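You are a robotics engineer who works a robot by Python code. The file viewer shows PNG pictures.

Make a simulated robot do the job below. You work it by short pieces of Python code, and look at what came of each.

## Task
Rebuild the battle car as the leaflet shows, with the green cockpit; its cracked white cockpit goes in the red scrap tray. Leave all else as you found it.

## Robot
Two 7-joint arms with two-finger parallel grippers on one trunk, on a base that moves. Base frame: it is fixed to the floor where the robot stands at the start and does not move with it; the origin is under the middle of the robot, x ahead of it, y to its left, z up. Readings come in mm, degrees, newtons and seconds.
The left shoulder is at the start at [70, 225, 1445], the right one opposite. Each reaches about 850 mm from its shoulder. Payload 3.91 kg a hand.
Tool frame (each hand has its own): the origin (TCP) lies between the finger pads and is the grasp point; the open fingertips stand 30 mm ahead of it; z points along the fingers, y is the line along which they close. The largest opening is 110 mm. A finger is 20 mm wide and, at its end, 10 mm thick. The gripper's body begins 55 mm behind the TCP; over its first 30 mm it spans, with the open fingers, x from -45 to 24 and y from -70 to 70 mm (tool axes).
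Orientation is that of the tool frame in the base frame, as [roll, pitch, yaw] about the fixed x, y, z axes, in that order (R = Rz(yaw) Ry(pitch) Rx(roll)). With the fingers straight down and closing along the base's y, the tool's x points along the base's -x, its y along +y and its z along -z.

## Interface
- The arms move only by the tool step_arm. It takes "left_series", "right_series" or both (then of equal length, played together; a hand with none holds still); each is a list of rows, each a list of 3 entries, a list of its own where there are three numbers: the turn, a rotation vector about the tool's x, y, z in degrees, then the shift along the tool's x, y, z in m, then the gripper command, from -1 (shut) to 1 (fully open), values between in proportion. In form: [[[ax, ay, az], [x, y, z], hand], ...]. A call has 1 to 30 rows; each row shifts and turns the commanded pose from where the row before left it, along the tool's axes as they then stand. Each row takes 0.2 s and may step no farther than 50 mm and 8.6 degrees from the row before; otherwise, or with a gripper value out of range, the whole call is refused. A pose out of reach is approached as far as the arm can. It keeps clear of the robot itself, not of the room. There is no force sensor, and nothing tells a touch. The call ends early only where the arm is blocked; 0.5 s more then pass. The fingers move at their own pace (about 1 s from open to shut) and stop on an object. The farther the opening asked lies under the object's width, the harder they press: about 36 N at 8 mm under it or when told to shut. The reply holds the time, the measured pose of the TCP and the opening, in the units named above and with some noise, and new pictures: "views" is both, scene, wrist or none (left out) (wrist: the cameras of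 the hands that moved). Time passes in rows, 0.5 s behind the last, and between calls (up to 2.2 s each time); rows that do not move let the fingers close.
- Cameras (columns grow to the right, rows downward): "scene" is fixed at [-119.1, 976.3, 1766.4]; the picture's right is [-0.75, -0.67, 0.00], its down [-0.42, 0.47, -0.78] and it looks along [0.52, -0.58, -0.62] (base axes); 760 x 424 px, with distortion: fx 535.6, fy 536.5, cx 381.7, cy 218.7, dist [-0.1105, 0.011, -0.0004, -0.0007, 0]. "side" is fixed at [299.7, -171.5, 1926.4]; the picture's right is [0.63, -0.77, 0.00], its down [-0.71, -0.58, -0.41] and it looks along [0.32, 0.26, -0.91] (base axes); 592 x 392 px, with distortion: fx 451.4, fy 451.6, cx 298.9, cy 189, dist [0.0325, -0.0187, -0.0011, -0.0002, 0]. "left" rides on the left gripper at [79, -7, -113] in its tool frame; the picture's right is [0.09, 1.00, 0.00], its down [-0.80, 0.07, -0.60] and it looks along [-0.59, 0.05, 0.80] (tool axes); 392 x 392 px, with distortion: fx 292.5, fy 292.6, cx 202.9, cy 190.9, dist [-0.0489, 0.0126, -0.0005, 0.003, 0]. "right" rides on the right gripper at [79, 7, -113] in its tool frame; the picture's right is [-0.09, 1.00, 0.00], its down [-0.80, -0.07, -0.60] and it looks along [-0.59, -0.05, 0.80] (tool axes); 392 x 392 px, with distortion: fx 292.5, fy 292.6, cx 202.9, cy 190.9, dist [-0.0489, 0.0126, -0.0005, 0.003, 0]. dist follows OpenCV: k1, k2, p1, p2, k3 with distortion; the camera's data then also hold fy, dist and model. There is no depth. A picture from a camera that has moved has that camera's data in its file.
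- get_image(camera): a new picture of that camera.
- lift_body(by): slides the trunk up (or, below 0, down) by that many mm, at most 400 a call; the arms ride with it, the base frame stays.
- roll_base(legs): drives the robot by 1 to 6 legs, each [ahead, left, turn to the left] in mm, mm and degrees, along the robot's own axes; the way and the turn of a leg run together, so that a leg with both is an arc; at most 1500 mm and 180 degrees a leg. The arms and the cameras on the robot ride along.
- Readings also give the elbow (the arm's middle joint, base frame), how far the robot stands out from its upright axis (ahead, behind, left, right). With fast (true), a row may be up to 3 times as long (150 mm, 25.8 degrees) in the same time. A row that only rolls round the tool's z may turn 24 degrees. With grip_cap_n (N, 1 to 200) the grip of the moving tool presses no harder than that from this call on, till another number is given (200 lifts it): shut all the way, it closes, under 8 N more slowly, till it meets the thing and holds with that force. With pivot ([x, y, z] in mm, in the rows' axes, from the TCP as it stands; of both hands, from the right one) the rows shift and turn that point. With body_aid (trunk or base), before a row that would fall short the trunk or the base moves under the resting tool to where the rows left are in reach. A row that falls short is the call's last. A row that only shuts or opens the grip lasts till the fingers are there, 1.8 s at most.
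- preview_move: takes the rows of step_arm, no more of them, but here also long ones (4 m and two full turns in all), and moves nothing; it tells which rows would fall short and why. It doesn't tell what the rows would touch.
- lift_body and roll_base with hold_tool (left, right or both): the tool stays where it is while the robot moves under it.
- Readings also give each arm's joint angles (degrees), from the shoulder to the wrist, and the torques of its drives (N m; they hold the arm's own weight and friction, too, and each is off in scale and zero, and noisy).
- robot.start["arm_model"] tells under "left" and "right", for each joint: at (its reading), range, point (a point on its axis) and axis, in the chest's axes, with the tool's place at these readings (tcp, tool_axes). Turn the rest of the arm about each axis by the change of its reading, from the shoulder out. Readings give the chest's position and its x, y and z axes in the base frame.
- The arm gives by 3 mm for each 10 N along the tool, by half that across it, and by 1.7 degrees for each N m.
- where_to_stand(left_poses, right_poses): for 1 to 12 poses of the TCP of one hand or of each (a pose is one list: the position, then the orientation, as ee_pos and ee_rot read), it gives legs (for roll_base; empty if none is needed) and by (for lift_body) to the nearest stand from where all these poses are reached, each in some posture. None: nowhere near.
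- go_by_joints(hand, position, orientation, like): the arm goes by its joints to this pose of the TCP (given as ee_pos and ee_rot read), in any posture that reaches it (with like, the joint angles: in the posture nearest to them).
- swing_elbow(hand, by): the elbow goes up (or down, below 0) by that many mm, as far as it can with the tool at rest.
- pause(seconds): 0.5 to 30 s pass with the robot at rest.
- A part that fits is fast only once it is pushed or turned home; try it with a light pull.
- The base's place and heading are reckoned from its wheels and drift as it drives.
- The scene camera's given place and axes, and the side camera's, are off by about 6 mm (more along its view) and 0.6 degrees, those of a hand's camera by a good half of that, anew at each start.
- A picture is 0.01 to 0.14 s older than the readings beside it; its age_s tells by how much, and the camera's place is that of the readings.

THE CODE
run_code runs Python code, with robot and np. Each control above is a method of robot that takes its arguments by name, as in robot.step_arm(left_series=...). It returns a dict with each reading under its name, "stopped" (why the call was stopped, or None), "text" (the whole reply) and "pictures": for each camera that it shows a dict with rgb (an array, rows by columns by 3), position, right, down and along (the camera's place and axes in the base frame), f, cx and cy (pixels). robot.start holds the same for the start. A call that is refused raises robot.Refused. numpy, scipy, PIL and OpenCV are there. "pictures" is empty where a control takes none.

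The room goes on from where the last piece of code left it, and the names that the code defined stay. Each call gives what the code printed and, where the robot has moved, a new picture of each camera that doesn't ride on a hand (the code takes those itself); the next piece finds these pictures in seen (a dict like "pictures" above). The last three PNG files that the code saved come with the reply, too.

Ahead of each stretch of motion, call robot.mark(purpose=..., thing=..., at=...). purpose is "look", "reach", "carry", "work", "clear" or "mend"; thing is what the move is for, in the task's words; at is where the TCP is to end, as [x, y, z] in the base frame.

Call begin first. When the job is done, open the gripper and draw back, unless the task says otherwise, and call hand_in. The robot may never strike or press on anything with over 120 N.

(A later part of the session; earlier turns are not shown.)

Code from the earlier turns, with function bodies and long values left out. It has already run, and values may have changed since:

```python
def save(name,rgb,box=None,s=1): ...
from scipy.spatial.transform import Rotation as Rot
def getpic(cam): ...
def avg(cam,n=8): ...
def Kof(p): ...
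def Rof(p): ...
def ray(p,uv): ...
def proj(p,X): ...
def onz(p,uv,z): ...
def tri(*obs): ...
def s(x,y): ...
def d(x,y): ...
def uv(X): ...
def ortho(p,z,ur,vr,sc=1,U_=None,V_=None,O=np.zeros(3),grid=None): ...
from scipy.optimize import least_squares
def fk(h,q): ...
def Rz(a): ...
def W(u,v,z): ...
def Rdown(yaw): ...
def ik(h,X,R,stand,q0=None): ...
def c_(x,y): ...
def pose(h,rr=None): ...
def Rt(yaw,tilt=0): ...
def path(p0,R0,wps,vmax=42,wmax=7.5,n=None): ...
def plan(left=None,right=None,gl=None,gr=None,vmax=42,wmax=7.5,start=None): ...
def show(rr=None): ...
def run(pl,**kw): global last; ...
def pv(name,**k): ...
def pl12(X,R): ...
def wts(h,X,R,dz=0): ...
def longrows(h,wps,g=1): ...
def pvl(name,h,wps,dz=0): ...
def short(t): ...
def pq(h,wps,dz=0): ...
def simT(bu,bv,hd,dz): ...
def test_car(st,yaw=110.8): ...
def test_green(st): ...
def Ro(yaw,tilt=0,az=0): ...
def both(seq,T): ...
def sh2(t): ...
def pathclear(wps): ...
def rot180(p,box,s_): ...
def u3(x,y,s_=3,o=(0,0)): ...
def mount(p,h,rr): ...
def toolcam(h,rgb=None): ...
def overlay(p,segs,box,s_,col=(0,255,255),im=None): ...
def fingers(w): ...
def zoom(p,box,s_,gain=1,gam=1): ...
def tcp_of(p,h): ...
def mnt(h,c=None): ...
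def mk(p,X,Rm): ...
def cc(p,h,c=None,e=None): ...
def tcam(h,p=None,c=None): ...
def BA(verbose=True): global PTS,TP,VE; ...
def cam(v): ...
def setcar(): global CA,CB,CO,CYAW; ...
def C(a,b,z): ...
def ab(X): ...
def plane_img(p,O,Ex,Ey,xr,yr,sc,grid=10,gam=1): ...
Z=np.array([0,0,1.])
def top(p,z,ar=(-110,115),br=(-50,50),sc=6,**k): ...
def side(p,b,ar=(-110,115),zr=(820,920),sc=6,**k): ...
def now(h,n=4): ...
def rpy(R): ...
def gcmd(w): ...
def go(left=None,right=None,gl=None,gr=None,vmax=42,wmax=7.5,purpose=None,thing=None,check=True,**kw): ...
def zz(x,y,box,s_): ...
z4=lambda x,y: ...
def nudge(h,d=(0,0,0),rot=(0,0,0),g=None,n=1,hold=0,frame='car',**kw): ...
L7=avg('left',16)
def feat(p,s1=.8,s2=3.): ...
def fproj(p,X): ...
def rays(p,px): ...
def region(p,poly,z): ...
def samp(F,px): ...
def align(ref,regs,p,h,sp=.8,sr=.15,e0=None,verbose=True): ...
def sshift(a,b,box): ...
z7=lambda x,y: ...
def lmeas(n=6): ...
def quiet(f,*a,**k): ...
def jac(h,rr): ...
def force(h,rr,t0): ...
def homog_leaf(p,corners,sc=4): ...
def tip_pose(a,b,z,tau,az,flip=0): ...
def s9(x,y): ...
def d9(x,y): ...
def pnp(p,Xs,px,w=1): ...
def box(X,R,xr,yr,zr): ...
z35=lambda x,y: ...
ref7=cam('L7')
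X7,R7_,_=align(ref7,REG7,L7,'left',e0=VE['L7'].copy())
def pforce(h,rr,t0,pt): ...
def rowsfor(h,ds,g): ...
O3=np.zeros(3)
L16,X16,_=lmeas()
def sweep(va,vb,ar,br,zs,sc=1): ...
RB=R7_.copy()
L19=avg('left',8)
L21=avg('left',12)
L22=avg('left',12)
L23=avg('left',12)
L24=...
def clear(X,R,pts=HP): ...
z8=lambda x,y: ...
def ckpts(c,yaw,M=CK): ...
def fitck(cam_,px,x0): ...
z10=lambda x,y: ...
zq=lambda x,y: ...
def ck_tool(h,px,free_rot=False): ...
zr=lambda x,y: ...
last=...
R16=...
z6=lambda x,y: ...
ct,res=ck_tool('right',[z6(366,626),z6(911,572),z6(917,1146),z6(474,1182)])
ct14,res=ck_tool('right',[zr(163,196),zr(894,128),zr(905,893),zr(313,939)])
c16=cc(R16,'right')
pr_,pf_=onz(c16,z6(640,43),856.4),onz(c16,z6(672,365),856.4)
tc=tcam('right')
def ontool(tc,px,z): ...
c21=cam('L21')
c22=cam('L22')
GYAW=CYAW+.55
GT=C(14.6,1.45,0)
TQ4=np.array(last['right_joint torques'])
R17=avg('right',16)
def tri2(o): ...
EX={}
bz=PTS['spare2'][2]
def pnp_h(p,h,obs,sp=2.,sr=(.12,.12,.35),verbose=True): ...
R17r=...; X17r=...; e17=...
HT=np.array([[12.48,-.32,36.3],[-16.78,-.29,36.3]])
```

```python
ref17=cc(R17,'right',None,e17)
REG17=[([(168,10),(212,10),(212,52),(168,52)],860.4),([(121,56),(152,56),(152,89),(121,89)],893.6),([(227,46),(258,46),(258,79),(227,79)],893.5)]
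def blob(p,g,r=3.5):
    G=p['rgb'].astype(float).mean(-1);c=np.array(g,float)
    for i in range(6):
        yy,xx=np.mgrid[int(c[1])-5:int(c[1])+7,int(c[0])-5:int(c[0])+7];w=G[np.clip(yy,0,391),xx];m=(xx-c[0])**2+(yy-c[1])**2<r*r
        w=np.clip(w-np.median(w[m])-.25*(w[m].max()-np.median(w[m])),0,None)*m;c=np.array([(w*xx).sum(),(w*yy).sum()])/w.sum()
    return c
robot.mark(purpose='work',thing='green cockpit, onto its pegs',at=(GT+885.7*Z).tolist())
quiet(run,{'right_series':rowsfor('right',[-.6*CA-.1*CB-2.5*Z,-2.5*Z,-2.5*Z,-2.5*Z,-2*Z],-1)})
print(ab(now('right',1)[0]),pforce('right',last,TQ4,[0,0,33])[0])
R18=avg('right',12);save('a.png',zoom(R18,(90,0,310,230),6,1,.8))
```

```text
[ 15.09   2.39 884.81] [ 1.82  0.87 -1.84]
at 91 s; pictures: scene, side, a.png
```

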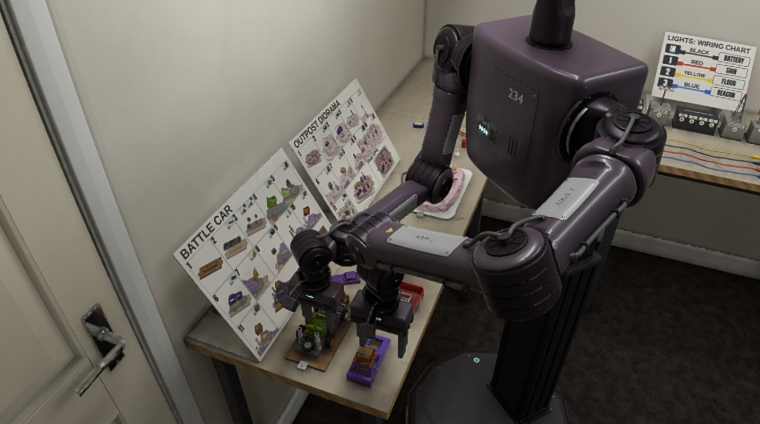

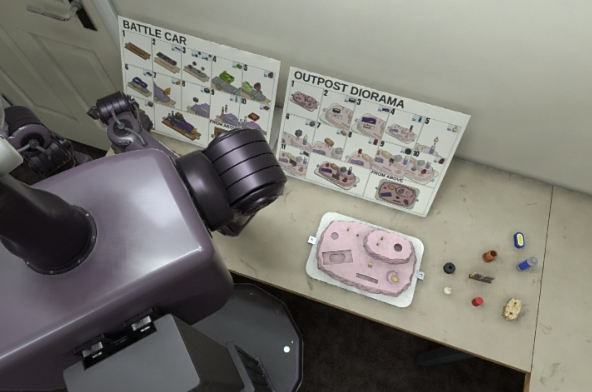

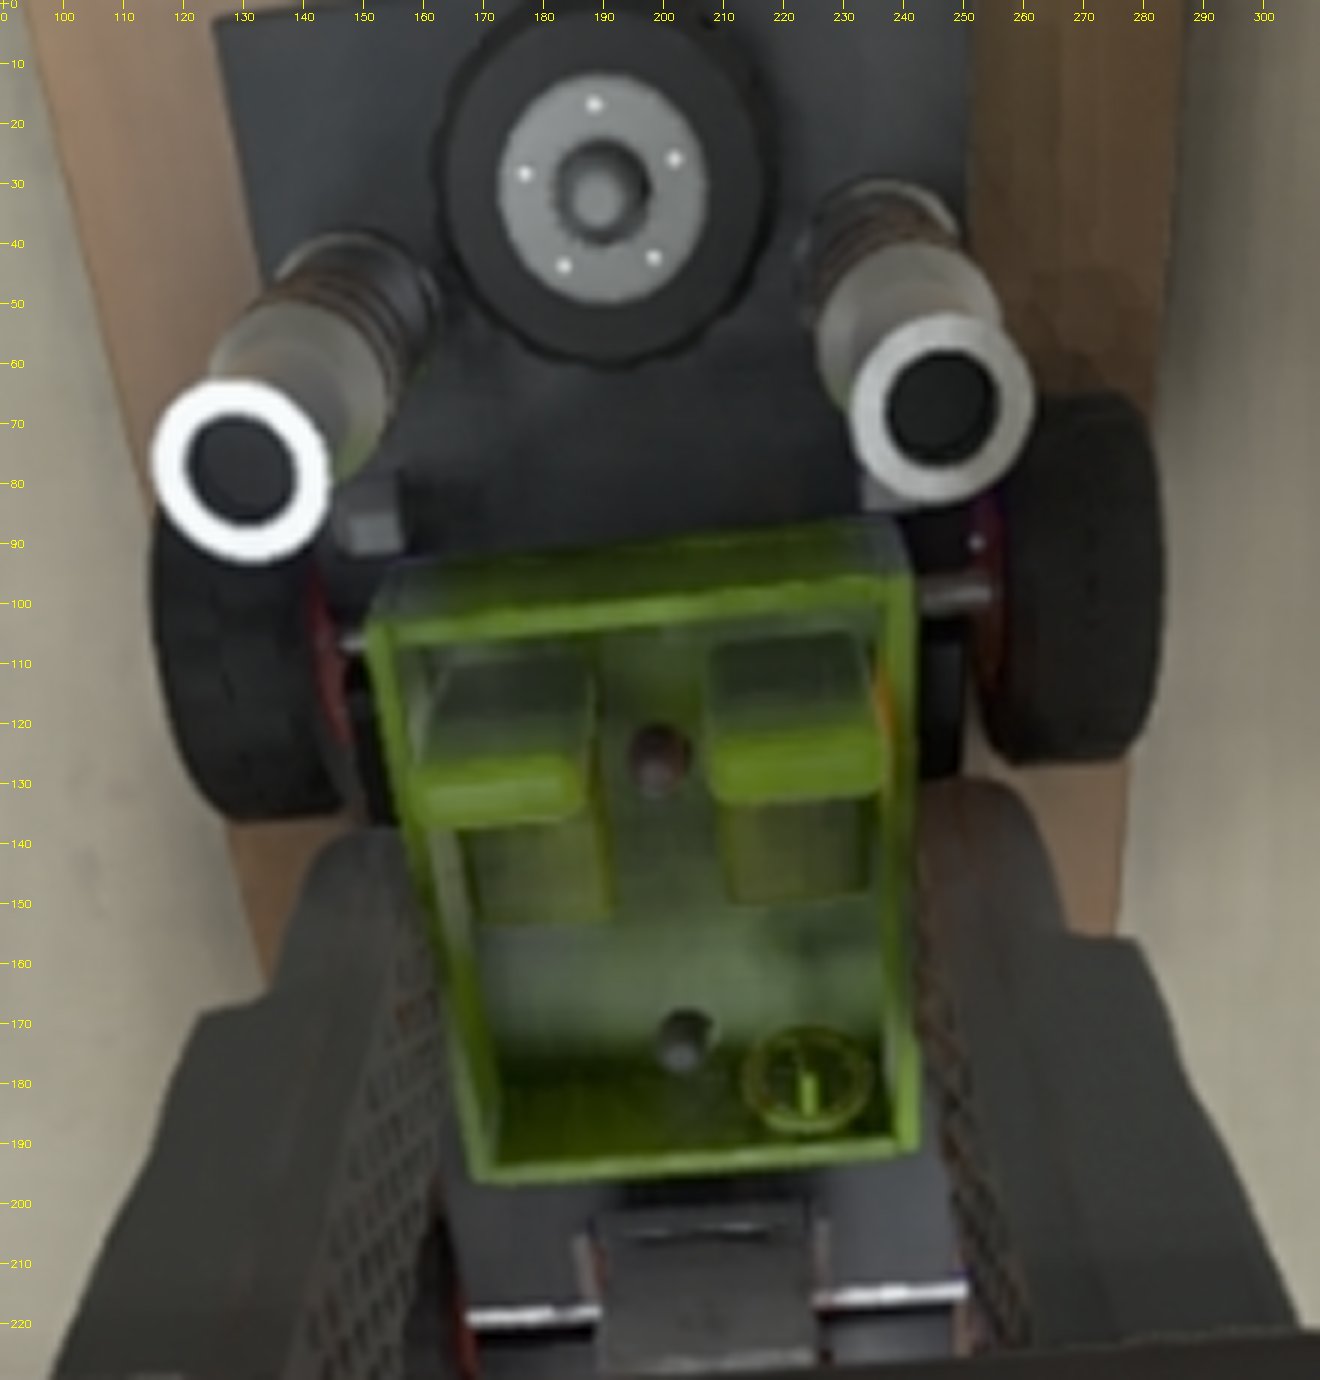

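```python
X18r,R18r,e18=pnp_h(R18,'right',dict(exhN2=z6(241,470),exhF2=z6(942,407),spare2=z6(602,189),deckRN=z6(212,20),b0=z6(594,104),b1=z6(674,159),b2=z6(654,257),b3=z6(564,265),b4=z6(525,173)))
print('rim centre',ab(X18r+R18r@np.array([4.12,-.24,20.1])))
S18=avg('scene',10)
def rel(p,q): return {n:np.round(sshift(p,q,b),2).tolist() for n,b in dict(exhN=(113,60,147,95),exhF=(229,50,264,86),spare=(170,10,210,52),rim=(165,186,245,200),boardN=(92,3,108,40),boardF=(280,3,294,50)).items()}
robot.mark(purpose='work',thing='green cockpit, pressed home',at=(GT+885*Z).tolist())
quiet(run,{'right_series':rowsfor('right',[-2.5*Z]*3,-1)});print(ab(now('right',1)[0]),pforce('right',last,TQ4,[0,0,33])[0])
R19=avg('right',12);print(rel(R18,R19))
```

```text
e [-0.86 -1.2   0.82  0.1   0.09 -0.06] res [ 0.3  0.3 -0.   0.2 -0.2  0.3  0.  -0.3  0.  -0.   0.1 -0.2 -0.2 -0.2 -0.1 -0.1 -0.1 -0.1] sd [0.14 0.1  0.38 0.1  0.1  0.15] 
TCP [ 14.23   1.2  885.63] [-179.7    -0.07  109.29]
rim centre [ 18.37   0.8  865.54]
[ 14.35   1.86 884.6 ] [  6.92   2.2  -18.51]
{'exhN': [0.19, 0.71], 'exhF': [0.62, 0.39], 'spare': [0.01, 0.24], 'rim': [-0.05, 0.01], 'boardN': [-0.22, 1.53], 'boardF': [-0.05, -1.54]}
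at 91 s; pictures: scene, side
```

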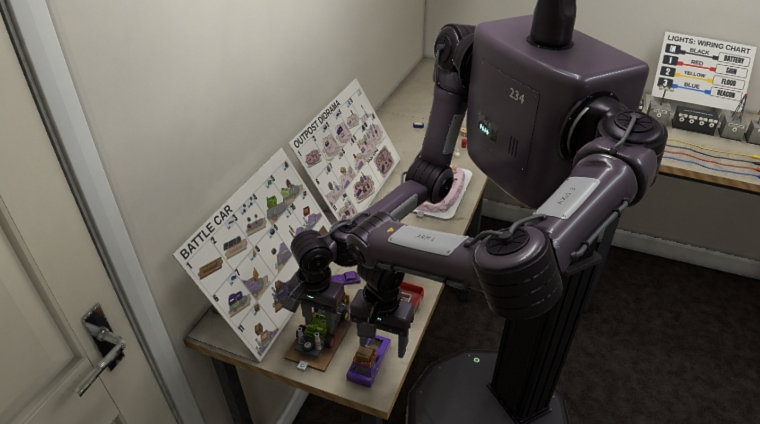

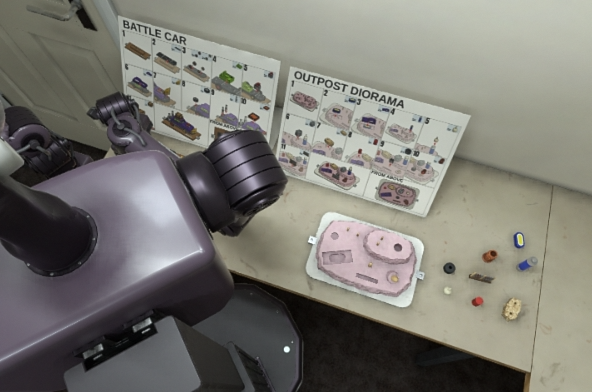

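```python
robot.mark(purpose='work',thing='green cockpit, light pull',at=(GT+888*Z).tolist())
quiet(run,{'right_series':rowsfor('right',[4*Z,4*Z,3.5*Z],-1)});print(ab(now('right',1)[0]),pforce('right',last,TQ4,[0,0,33])[0])
R20=avg('right',12);print(rel(R19,R20))
save('a.png',np.hstack([zoom(R19,(90,0,310,230),3,1,.8),zoom(R20,(90,0,310,230),3,1,.8)]))
```

```text
[ 14.78   0.96 887.28] [ 2.43  2.28 -1.24]
{'exhN': [1.72, -2.45], 'exhF': [-1.39, -2.21], 'spare': [0.27, -0.82], 'rim': [0.03, -0.18], 'boardN': [3.54, 5.4], 'boardF': [-0.84, -6.27]}
at 92 s; pictures: scene, side, a.png
```

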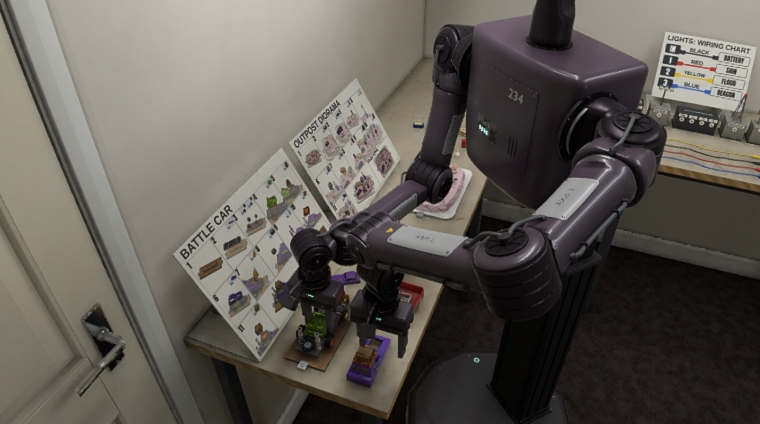

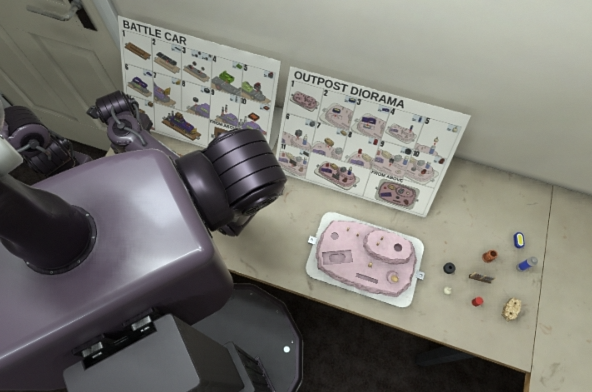

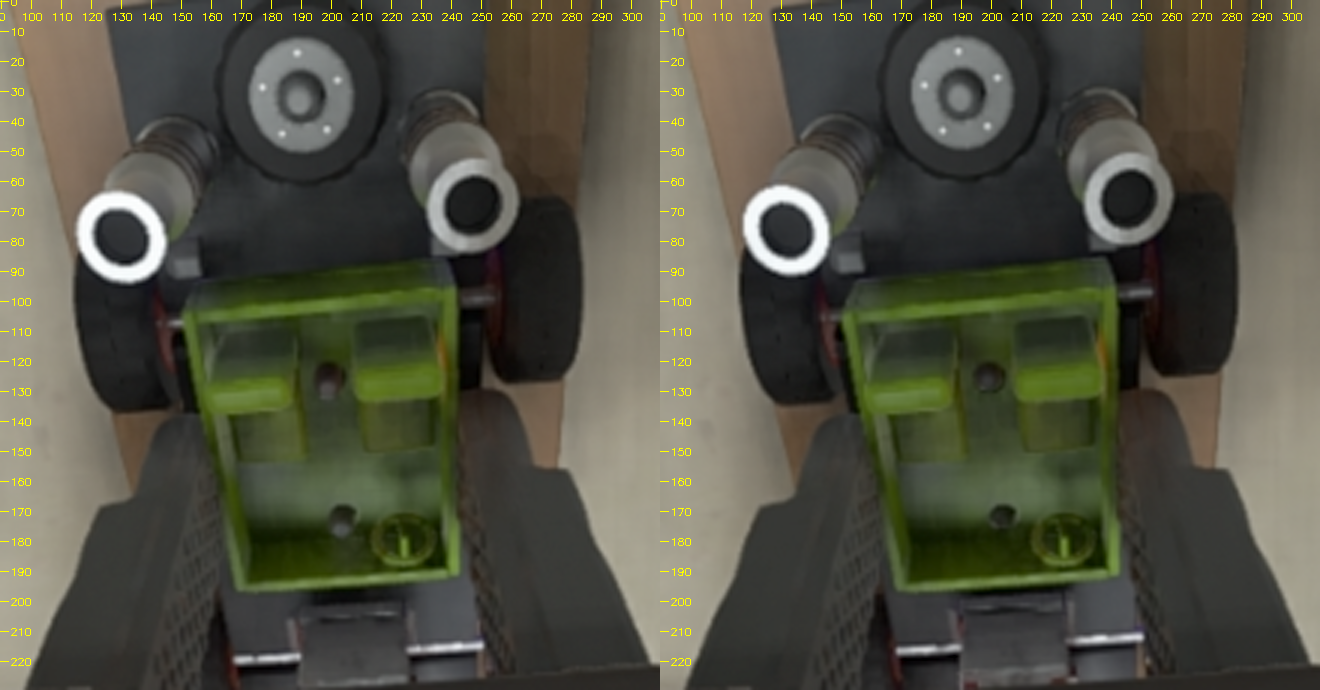

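```python
c22=cam('L22')
REGch=[([(200,25),(250,25),(250,72),(200,72)],860.4),([(153,72),(187,72),(187,106),(153,106)],893.6),([(264,82),(297,82),(297,114),(264,114)],893.5),([(160,6),(172,6),(172,40),(160,40)],849.3),([(172,7),(290,16),(290,26),(172,17)],849.3),([(166,218),(183,218),(183,226),(166,226)],850),([(225,221),(244,221),(244,230),(225,230)],850)]
REGck=[([(173,109),(260,114),(260,122),(173,117)],865.6),([(172,196),(245,201),(245,208),(172,203)],865.6),([(171,112),(180,112),(179,202),(171,202)],865.6)]
def relpose(p):
    o=[]
    for RG in (REGch,REGck):
        X,R,e=align(c22,RG,p,'left',sr=.15,verbose=False);o.append((X,R))
    # where the cockpit's centre is, seen from the chassis
    (X1,R1_),(X2,R2_)=o;c=C(18.6,.65,865.6);c2=X1+R1_@R2_.T@(c-X2)
    return ab(c2)-ab(c),np.array([CA,CB,Z])@Rot.from_matrix(R1_@R2_.T).as_rotvec(degrees=True)
for n,p in (('L22',L22),('L23',L23),('L21',L21)): print(n,relpose(p))
print('slip of white in hand',sshift(L23,L24,(170,106,260,120)),sshift(L23,L24,(172,192,240,208)),sshift(L23,L24,(178,130,205,152)))
print('slip of body in hand',sshift(L7,L16,(175,128,262,150)),sshift(L7,L16,(160,85,180,125)))
```

```text
L22 (array([-0.  , -0.  , -0.01]), array([-0.  , -0.01,  0.  ]))
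L23 (array([-0.18, -0.59, -0.23]), array([ 0.4 , -0.82, -0.68]))
L21 (array([-0.12, -0.11, -0.73]), array([ 0.32,  0.33, -0.14]))
slip of white in hand [-0.09  0.02] [-0.02 -0.02] [-0.01 -0.  ]
slip of body in hand [ 0.14 -0.04] [-0.27 -0.81]
at 92 s; pictures: none, as the robot has not moved
```

```python
robot.mark(purpose='work',thing='green cockpit, lifted clear and pressed home again',at=(GT+885*Z).tolist())
quiet(run,{'right_series':rowsfor('right',[4*Z,5*Z,4*Z],-1)})
R21=avg('right',8);Xq,Rq,eq=align(ref17,REG17,R21,'right',sp=2,sr=.2)
off=ab(Xq)-ab(X18r);print('offset to the seat',off)
if np.abs(off[:2]).max()<1.2:
    n=5;quiet(run,{'right_series':rowsfor('right',[-off[0]*CA*.7-off[1]*CB*.7-3*Z]+[-(off[2]+.5-3)/(n-1)*Z]*(n-1),-1)})
    R22=avg('right',8);print(rel(R19,R22),pforce('right',last,TQ4,[0,0,33])[0])
    if abs(rel(R19,R22)['exhN'][1])<1.5:
        quiet(run,{'right_series':rowsfor('right',[-3*Z-.4*CA]*4+[O3],-1)})
        R23=avg('right',8);print(rel(R19,R23),pforce('right',last,TQ4,[0,0,33])[0])
```

```text
align: e [-0.79 -0.35  0.41  0.13 -0.01  0.12] ncc 0.989 n 4003 sd [0.01 0.01 0.04 0.02 0.03 0.02] TCP [ 13.92   1.24 902.54] [179.86  -0.24 109.28]
offset to the seat [-0.31  0.04 16.91]
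{'exhN': [0.79, 0.5], 'exhF': [0.46, 0.52], 'spare': [0.51, 0.66], 'rim': [0.02, 0.01], 'boardN': [0.19, -1.25], 'boardF': [-0.04, 3.53]} [ 1.77  0.88 -0.46]
{'exhN': [0.87, 0.75], 'exhF': [0.67, 0.67], 'spare': [0.54, 0.75], 'rim': [0.02, 0.03], 'boardN': [0.1, -0.71], 'boardF': [0.06, 1.47]} [  6.84   4.02 -26.35]
at 96 s; pictures: scene, side
```

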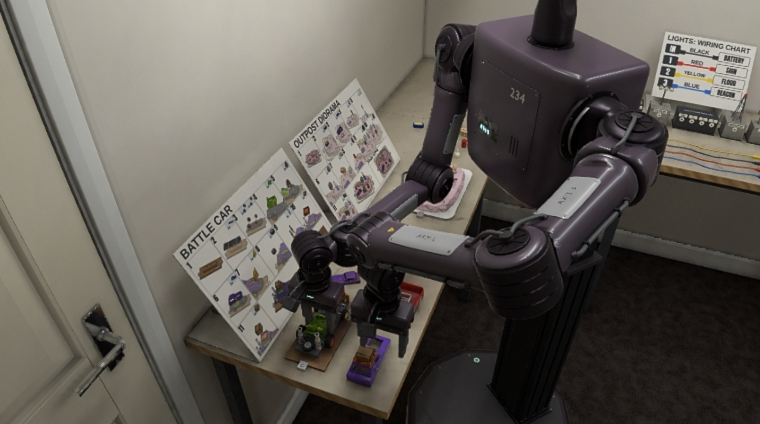

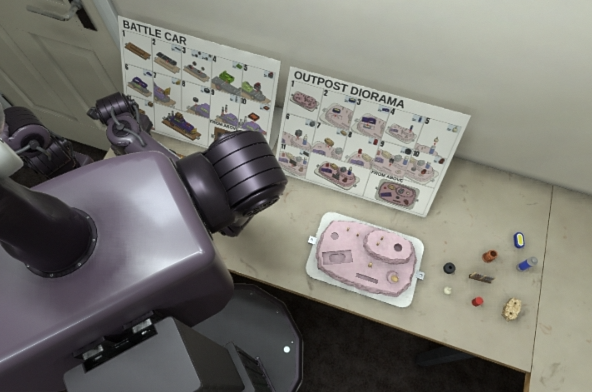

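```python
robot.mark(purpose='work',thing='green cockpit, light pull',at=(GT+887*Z).tolist())
quiet(run,{'right_series':rowsfor('right',[5*Z+.6*CA,5*Z+.6*CA,5.5*Z+.4*CA],-1)});print(ab(now('right',1)[0]),pforce('right',last,TQ4,[0,0,33])[0])
R24=avg('right',12);print(rel(R23,R24))
```

```text
[ 14.67   1.29 887.29] [ 1.45  1.72 -0.64]
{'exhN': [0.61, -3.67], 'exhF': [-2.4, -3.41], 'spare': [-0.61, -1.91], 'rim': [-0.0, -0.19], 'boardN': [0.17, -6.43], 'boardF': [-1.64, -4.31]}
at 97 s; pictures: scene, side
```

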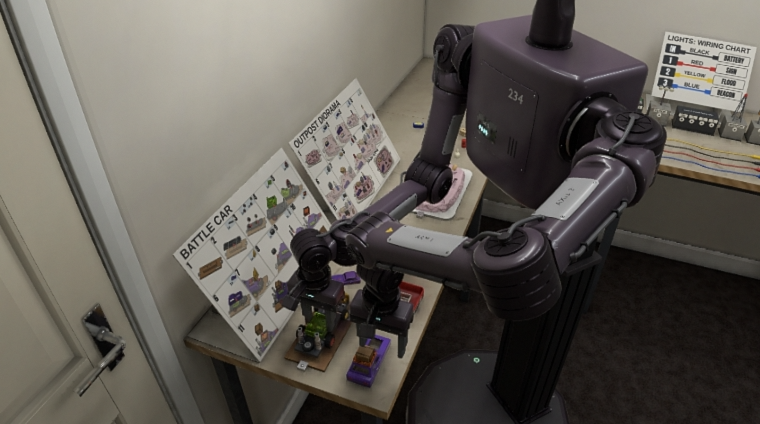

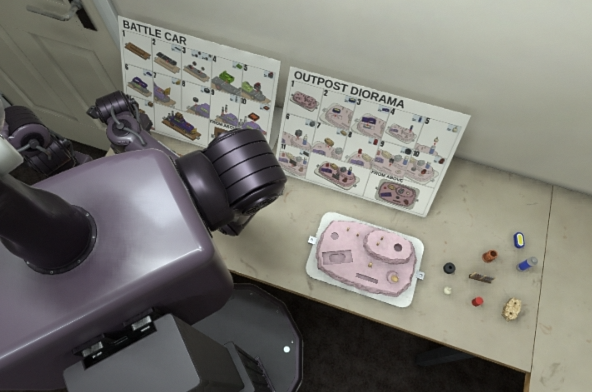

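```python
robot.mark(purpose='work',thing='green cockpit, pressed home',at=(GT+885*Z).tolist())
quiet(run,{'right_series':rowsfor('right',[5*Z,5*Z,O3,-4*Z-.3*CA,-4*Z,-3*Z,-3*Z,-3*Z,-3*Z],-1)})
R25=avg('right',8);rr=rel(R19,R25);print(rr,pforce('right',last,TQ4,[0,0,33])[0])
if abs(rr['exhN'][1])<1.5 and abs(rr['exhF'][0]-rr['exhN'][0])<.6:
    robot.mark(purpose='clear',thing='green cockpit',at=(GT+885*Z).tolist())
    quiet(run,{'right_series':rowsfor('right',[3*Z,2.5*Z],-1)+[[[0,0,0],[0,0,0],gcmd(52)]]})
    R26=avg('right',12);print(last['right_width'],rel(R25,R26));save('a.png',zoom(R26,(90,0,310,230),6,1,.8))
```

```text
{'exhN': [1.02, 0.66], 'exhF': [0.95, 0.51], 'spare': [0.43, 0.8], 'rim': [0.04, 0.03], 'boardN': [0.05, -0.72], 'boardF': [0.01, 2.31]} [  7.31   3.14 -17.77]
51.7 {'exhN': [-0.76, 0.83], 'exhF': [0.06, 0.68], 'spare': [-0.3, 0.22], 'rim': [0.12, 0.84], 'boardN': [-0.13, 1.42], 'boardF': [0.2, 6.05]}
at 100 s; pictures: scene, side, a.png
```

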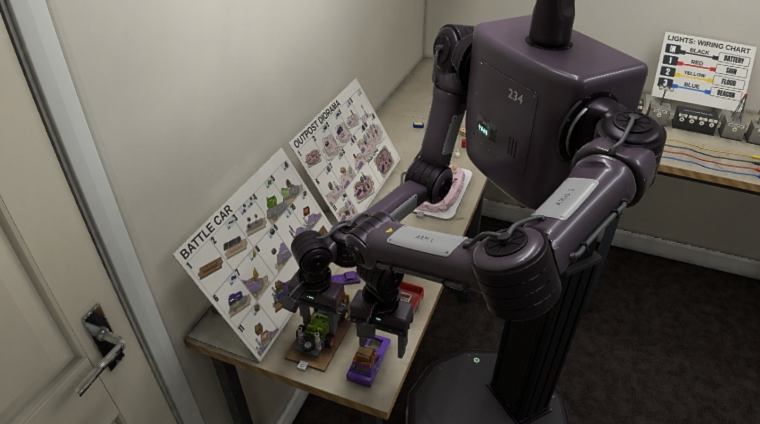

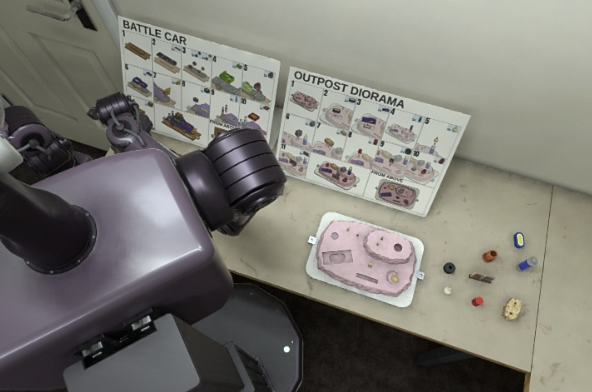

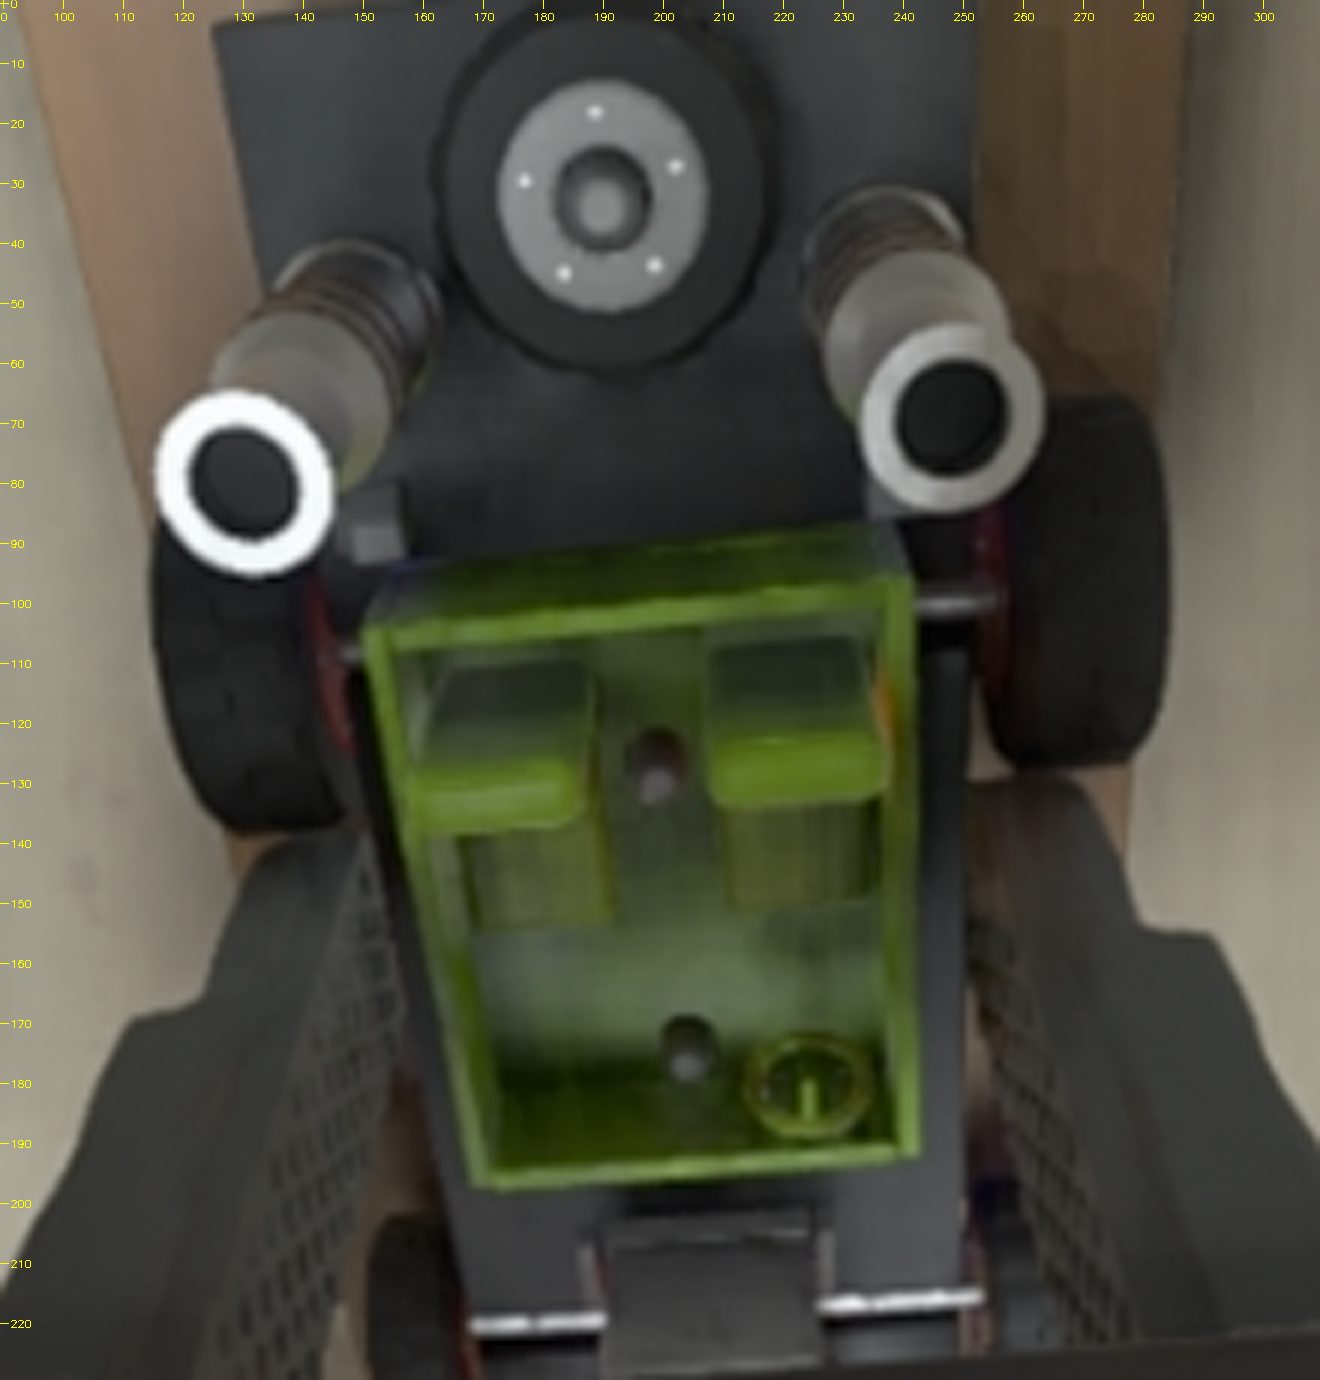

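```python
XR,RR=now('right',1);XL,RL=now('left',1)
pl=plan(right=[(XR+40*Z,RR),(C(-15,0,945),RR),(C(-225,-5,960),Rt(115))],gr=gcmd(54),vmax=40,start={'right':(XR,RR)})
n=len(pl['right_series'])
for i,row in enumerate(pl['right_series']): row[2]=gcmd(53) if i<3 else 1.
BP=C(44.8,-124.5,0)
lp=plan(left=[(BP+925*Z,RB),(BP+868*Z,RB)],gl=gcmd(72),vmax=22,start={'left':(XL,RL)})['left_series']
k=max(n-len(lp),4)
pl['left_series']=[[[0,0,0],[0,0,0],gcmd(70)]]*k+lp;pl['right_series']+=[[[0,0,0],[0,0,0],1.]]*(k+len(lp)-n)
t=robot.preview_move(**pl)['text'];print(len(pl['left_series']),t)
if 'every row' in t:
    robot.mark(purpose='reach',thing='battle car body',at=(BP+868*Z).tolist())
    run(pl)
    ref19=cc(L19,'left');X19,R19_=tcp_of(L19,'left');dzb=X19[2]-X7[2]
    REGB=[([(177,174),(255,178),(250,222),(176,218)],913.8+dzb),([(178,221),(248,226),(247,231),(178,229)],913.8+dzb),([(166,84),(274,93),(273,101),(166,91)],871.5+dzb),([(171,92),(180,93),(180,99),(171,98)],873.2+dzb),([(257,99),(266,100),(266,106),(257,105)],873.2+dzb),([(170,53),(196,54),(196,60),(170,59)],866+dzb),([(245,59),(272,61),(272,67),(245,65)],866+dzb)]
    L27=avg('left',12);Xq,Rq,eq=align(ref19,REGB,L27,'left',sp=2,sr=.3)
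    print('to the old grip',ab(X19)-ab(Xq),np.array([CA,CB,Z])@Rot.from_matrix(R19_@Rq.T).as_rotvec(degrees=True))
    save('a.png',np.hstack([zoom(L19,(110,30,310,240),3.5),zoom(L27,(110,30,310,240),3.5)]))
    save('b.png',zoom(avg('scene',8),(275,250,440,400),6,1,.8))
```

```text
11 every row is in reach
t 103.2 stopped None chest [239.8, 77.9, 1355.0]
  left [523.08 312.84 867.3 ] [-179.6, 0.0, 108.9] w 72.2 q [75.4, 12.2, -114.3, 81.4, -61.2, -10.1, 22.0] tq [15.17, 0.15, 8.11, 0.68, 0.0, 0.02, 0.01]
  right [629.4   37.97 959.1 ] [-179.9, -0.2, 115.1] w 109.9 q [-26.4, 12.5, -8.4, 131.9, 29.0, -105.3, 116.5] tq [1.69, 2.17, 1.07, 8.47, -0.08, -0.03, -0.03]
align: e [ 0.93 -0.19  1.09  0.13 -0.26 -0.42] ncc 0.829 n 4425 sd [0.04 0.04 0.1  0.06 0.1  0.07] TCP [  43.35 -121.97  868.23] [-179.93   -0.05  108.44]
to the old grip [  1.07  -2.96 -12.27] [0.35 0.01 0.28]
at 103 s; pictures: scene, side, a.png, b.png
```

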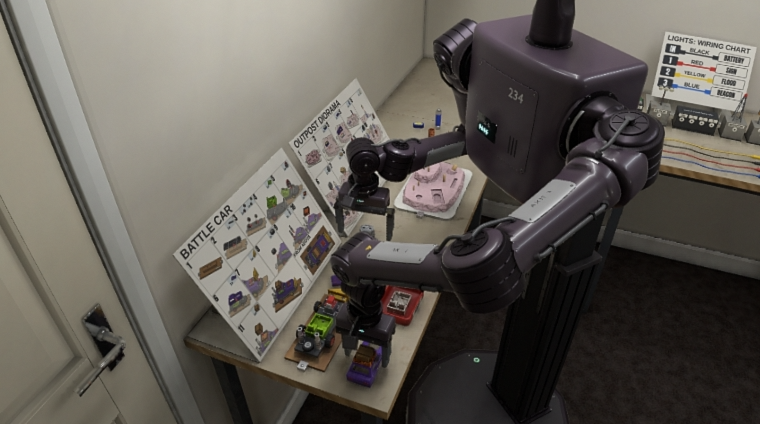

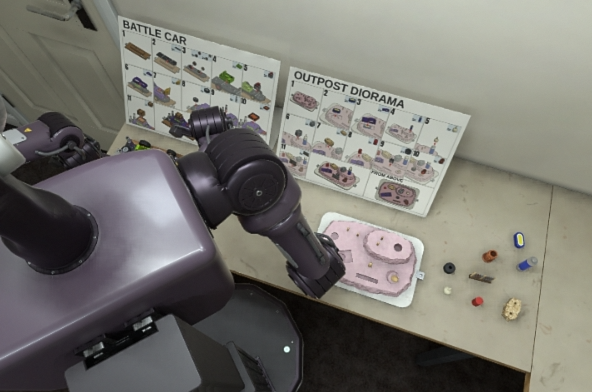

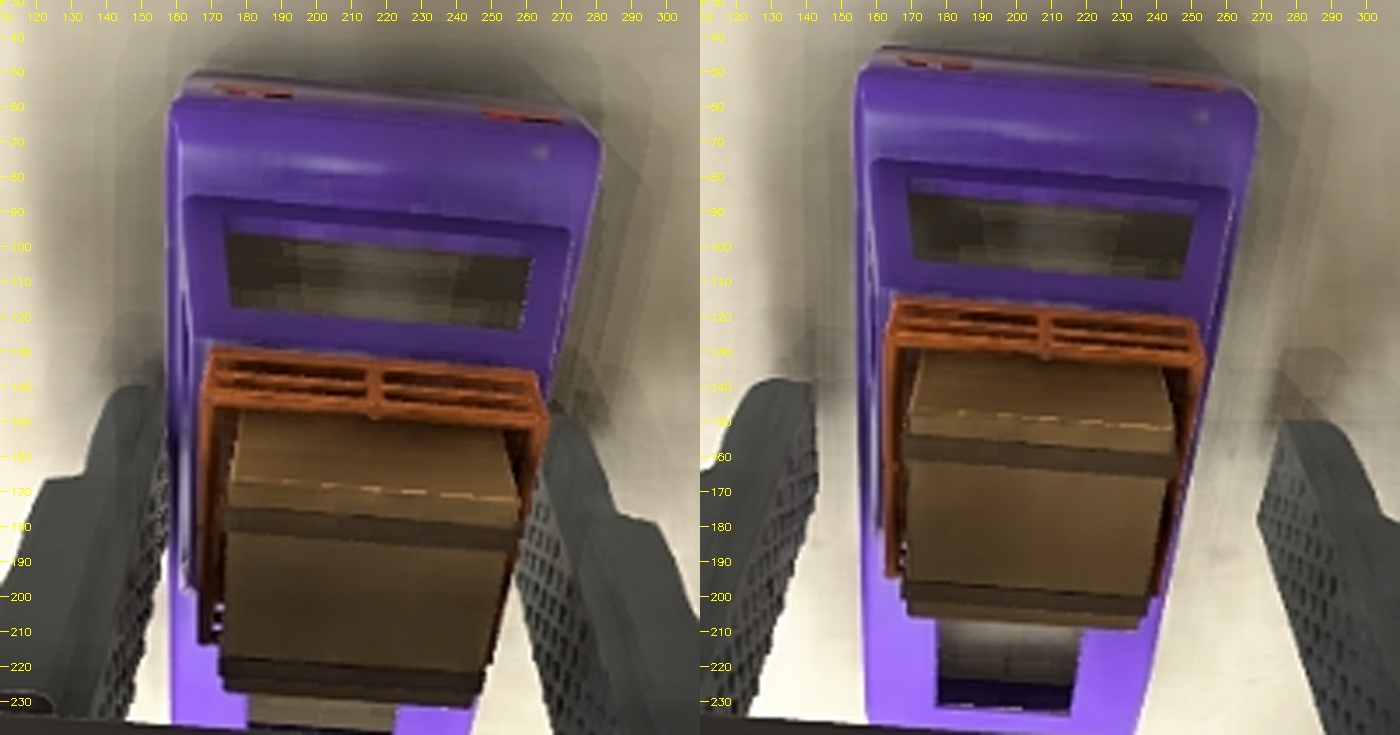

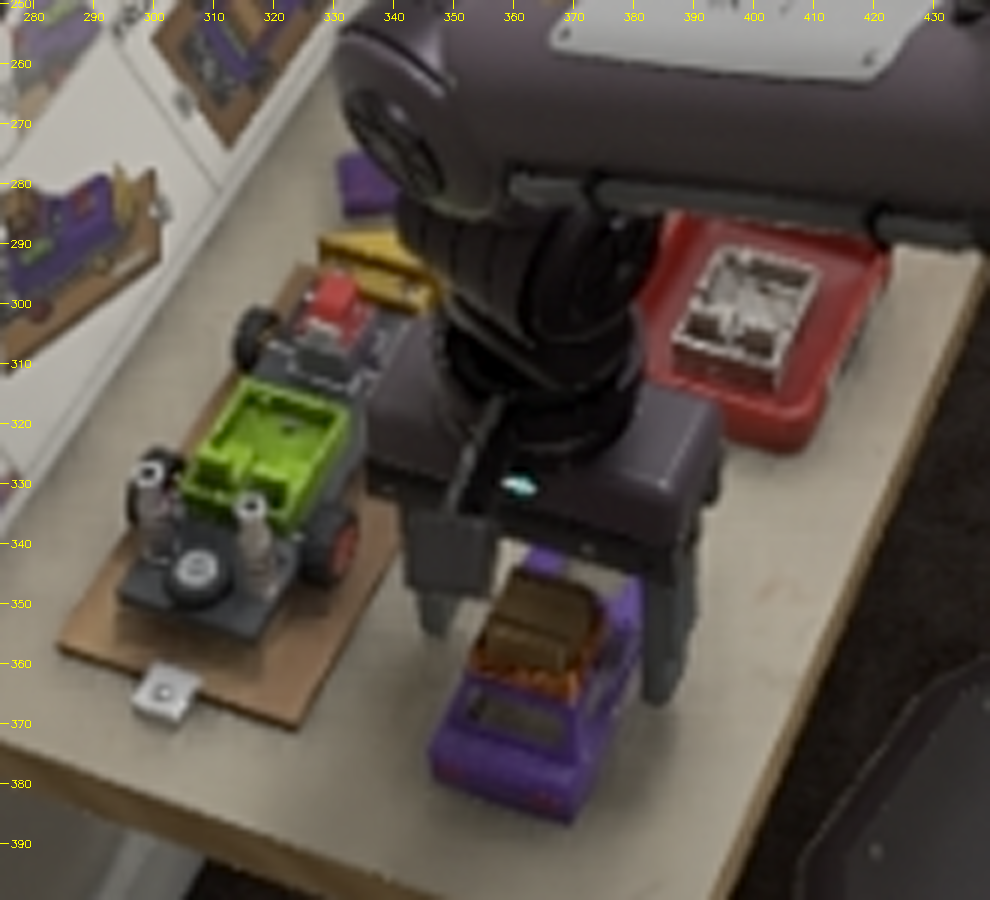

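```python
robot.mark(purpose='reach',thing='battle car body',at=(BP+856*Z).tolist())
d_=1.07*CA-2.7*CB-12.0*Z
quiet(run,{'left_series':rowsfor('left',[d_*.4,d_*.4,d_*.2],gcmd(62))})
L28=avg('left',10);Xq,Rq,eq=align(ref19,REGB,L28,'left',sp=2,sr=.3);off=ab(X19)-ab(Xq);print('to the old grip',off)
if np.abs(off).max()<2.5:
    rows=rowsfor('left',[off[0]*CA+off[1]*CB+off[2]*Z],gcmd(58)) if np.abs(off).max()>.8 else []
    quiet(run,{'left_series':rows+[[[0,0,0],[0,0,0],-1.]]},grip_cap_n=200)
    L29=avg('left',12);Xq,Rq,eq=align(ref19,REGB,L29,'left',sp=2,sr=.5)
    print(last['left_width'],'in hand offset',ab(Xq)-ab(X19),np.array([CA,CB,Z])@Rot.from_matrix(Rq@R19_.T).as_rotvec(degrees=True))
    save('a.png',np.hstack([zoom(L19,(110,30,310,240),3.5),zoom(L29,(110,30,310,240),3.5)]))
```

```text
align: e [-0.89 -1.31  0.88  0.01  0.22 -0.6 ] ncc 0.919 n 4425 sd [0.04 0.03 0.06 0.04 0.07 0.05] TCP [  43.06 -125.04  856.99] [-179.29   -0.1   108.16]
to the old grip [ 1.36  0.11 -1.03]
align: e [-0.21 -0.75  1.49  0.22  0.02 -0.48] ncc 0.968 n 4425 sd [0.04 0.02 0.05 0.04 0.07 0.05] TCP [  44.35 -124.93  855.84] [-179.37   -0.06  108.38]
52.8 in hand offset [-0.07  0.   -0.11] [ 0.21 -0.01 -0.34]
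at 106 s; pictures: scene, side, a.png
```

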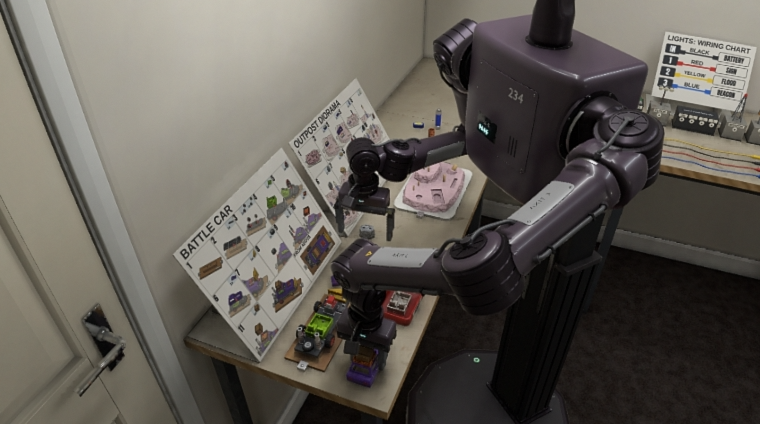

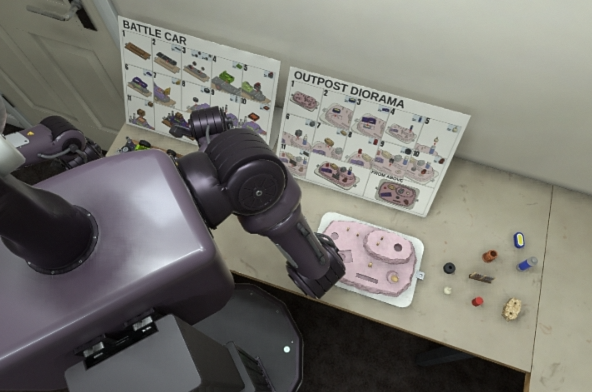

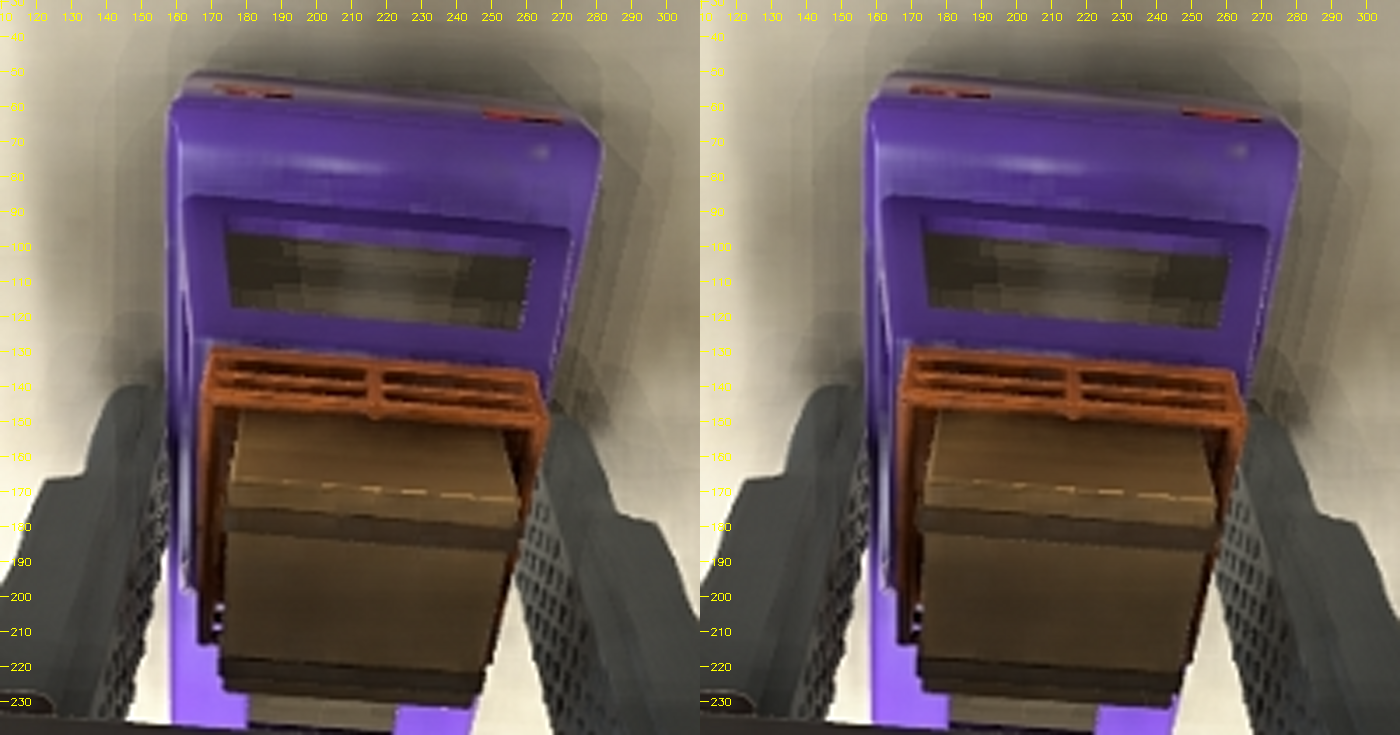

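```python
XL,RL=now('left',1)
go(left=[(XL+35*Z,RB),(C(42,-105,930),RB),(C(25,-35,946),RB),(C(1,-2,944),RB),(C(-.3,.7,935),RB)],gl=-1,vmax=32,purpose='carry',thing='battle car body')
def circ(c,r): return [(c[0]+r*np.cos(t_),c[1]+r*np.sin(t_)) for t_ in np.linspace(0,2*np.pi,20)]
REGC=[(circ((224.7,17),16),860.4),(circ((167,45.6),13.5),893.7),(circ((285,56.8),13.5),893.6)]
def cmeas(n=10):
    p=avg('left',n);X,R,e=align(ref7,REGC,p,'left',sp=3,sr=.2)
    off=ab(X)-ab(X7);ro=np.array([CA,CB,Z])@Rot.from_matrix(R@R7_.T).as_rotvec(degrees=True);print('vs chassis seat',off,ro);return p,off,ro
L30,off,ro=cmeas();TQ5=np.array(last['left_joint torques'])
save('a.png',zoom(L30,(100,0,320,240),5))
```

```text
rows 9
t 107.9 stopped None chest [241.7, 77.8, 1354.5]
  left [646.15 263.41 935.5 ] [-179.7, 0.1, 108.8] w 52.8 q [80.2, -10.4, -109.1, 56.9, -70.5, 1.1, 21.3] tq [16.5, -1.02, 7.67, -0.58, -0.03, -0.04, 0.05]
  right [629.79  38.14 958.7 ] [-179.9, -0.2, 115.1] w 109.9 q [-26.3, 12.6, -8.5, 132.0, 29.0, -105.4, 116.7] tq [1.76, 1.22, 1.39, 8.2, 0.06, 0.06, -0.08]
left car frame [ -0.13   1.18 934.88] err [ 0.17  0.48 -0.12] rot err [ 0.18 -0.05  0.01]
align: e [-0.27 -0.98  0.23 -0.26  0.13 -0.14] ncc 0.924 n 2028 sd [0.04 0.04 0.08 0.05 0.04 0.03] TCP [ -0.98   0.61 935.11] [-179.42    0.08  108.72]
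vs chassis seat [-1.26  0.53 49.71] [ 0.1  -0.05 -0.13]
at 108 s; pictures: scene, side, a.png
```

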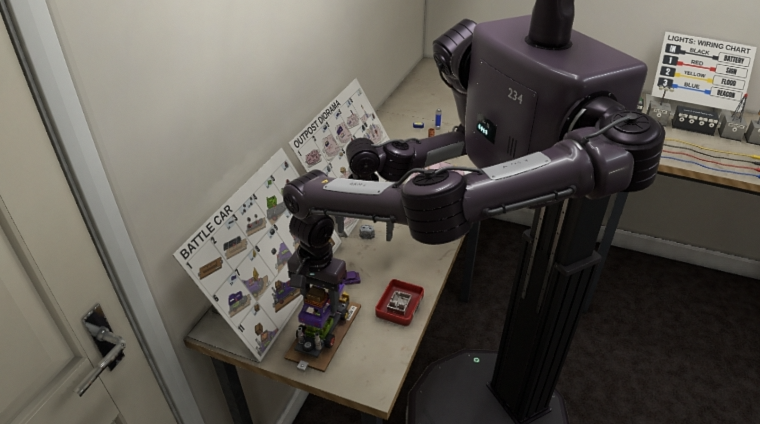

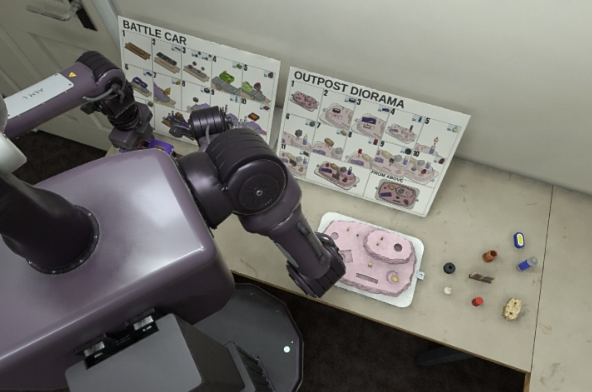

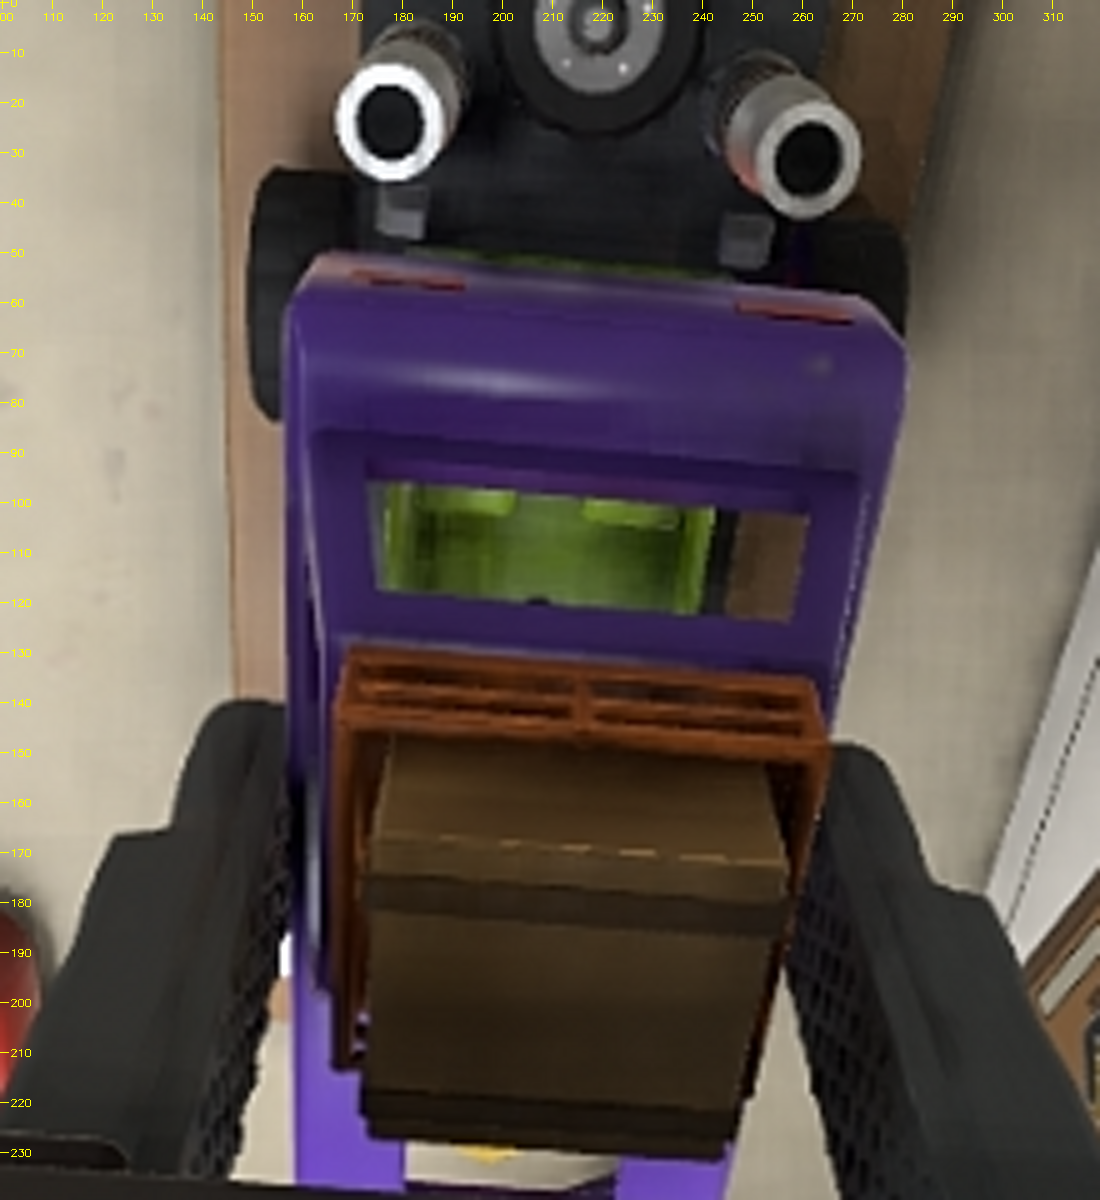

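```python
robot.mark(purpose='carry',thing='battle car body',at=C(.5,.5,903).tolist())
d_=.9*CA-.4*CB
quiet(run,{'left_series':rowsfor('left',[-4*Z,-8*Z+d_/3,-9*Z+d_/3,-7*Z+d_/3,-3.5*Z],-1)})
L31,off,ro=cmeas();print(force('left',last,TQ5))
save('a.png',zoom(L31,(100,0,320,240),5))
```

```text
align: e [-1.92 -0.19  0.18 -0.39  0.09 -0.07] ncc 0.972 n 2028 sd [0.02 0.02 0.07 0.04 0.04 0.02] TCP [  0.5   -1.55 903.95] [-179.48    0.2   108.74]
vs chassis seat [ 0.22 -1.63 18.56] [ 0.04 -0.18 -0.12]
[ 0.11  0.39 -1.28  0.13 -0.05 -0.04]
at 109 s; pictures: scene, side, a.png
```

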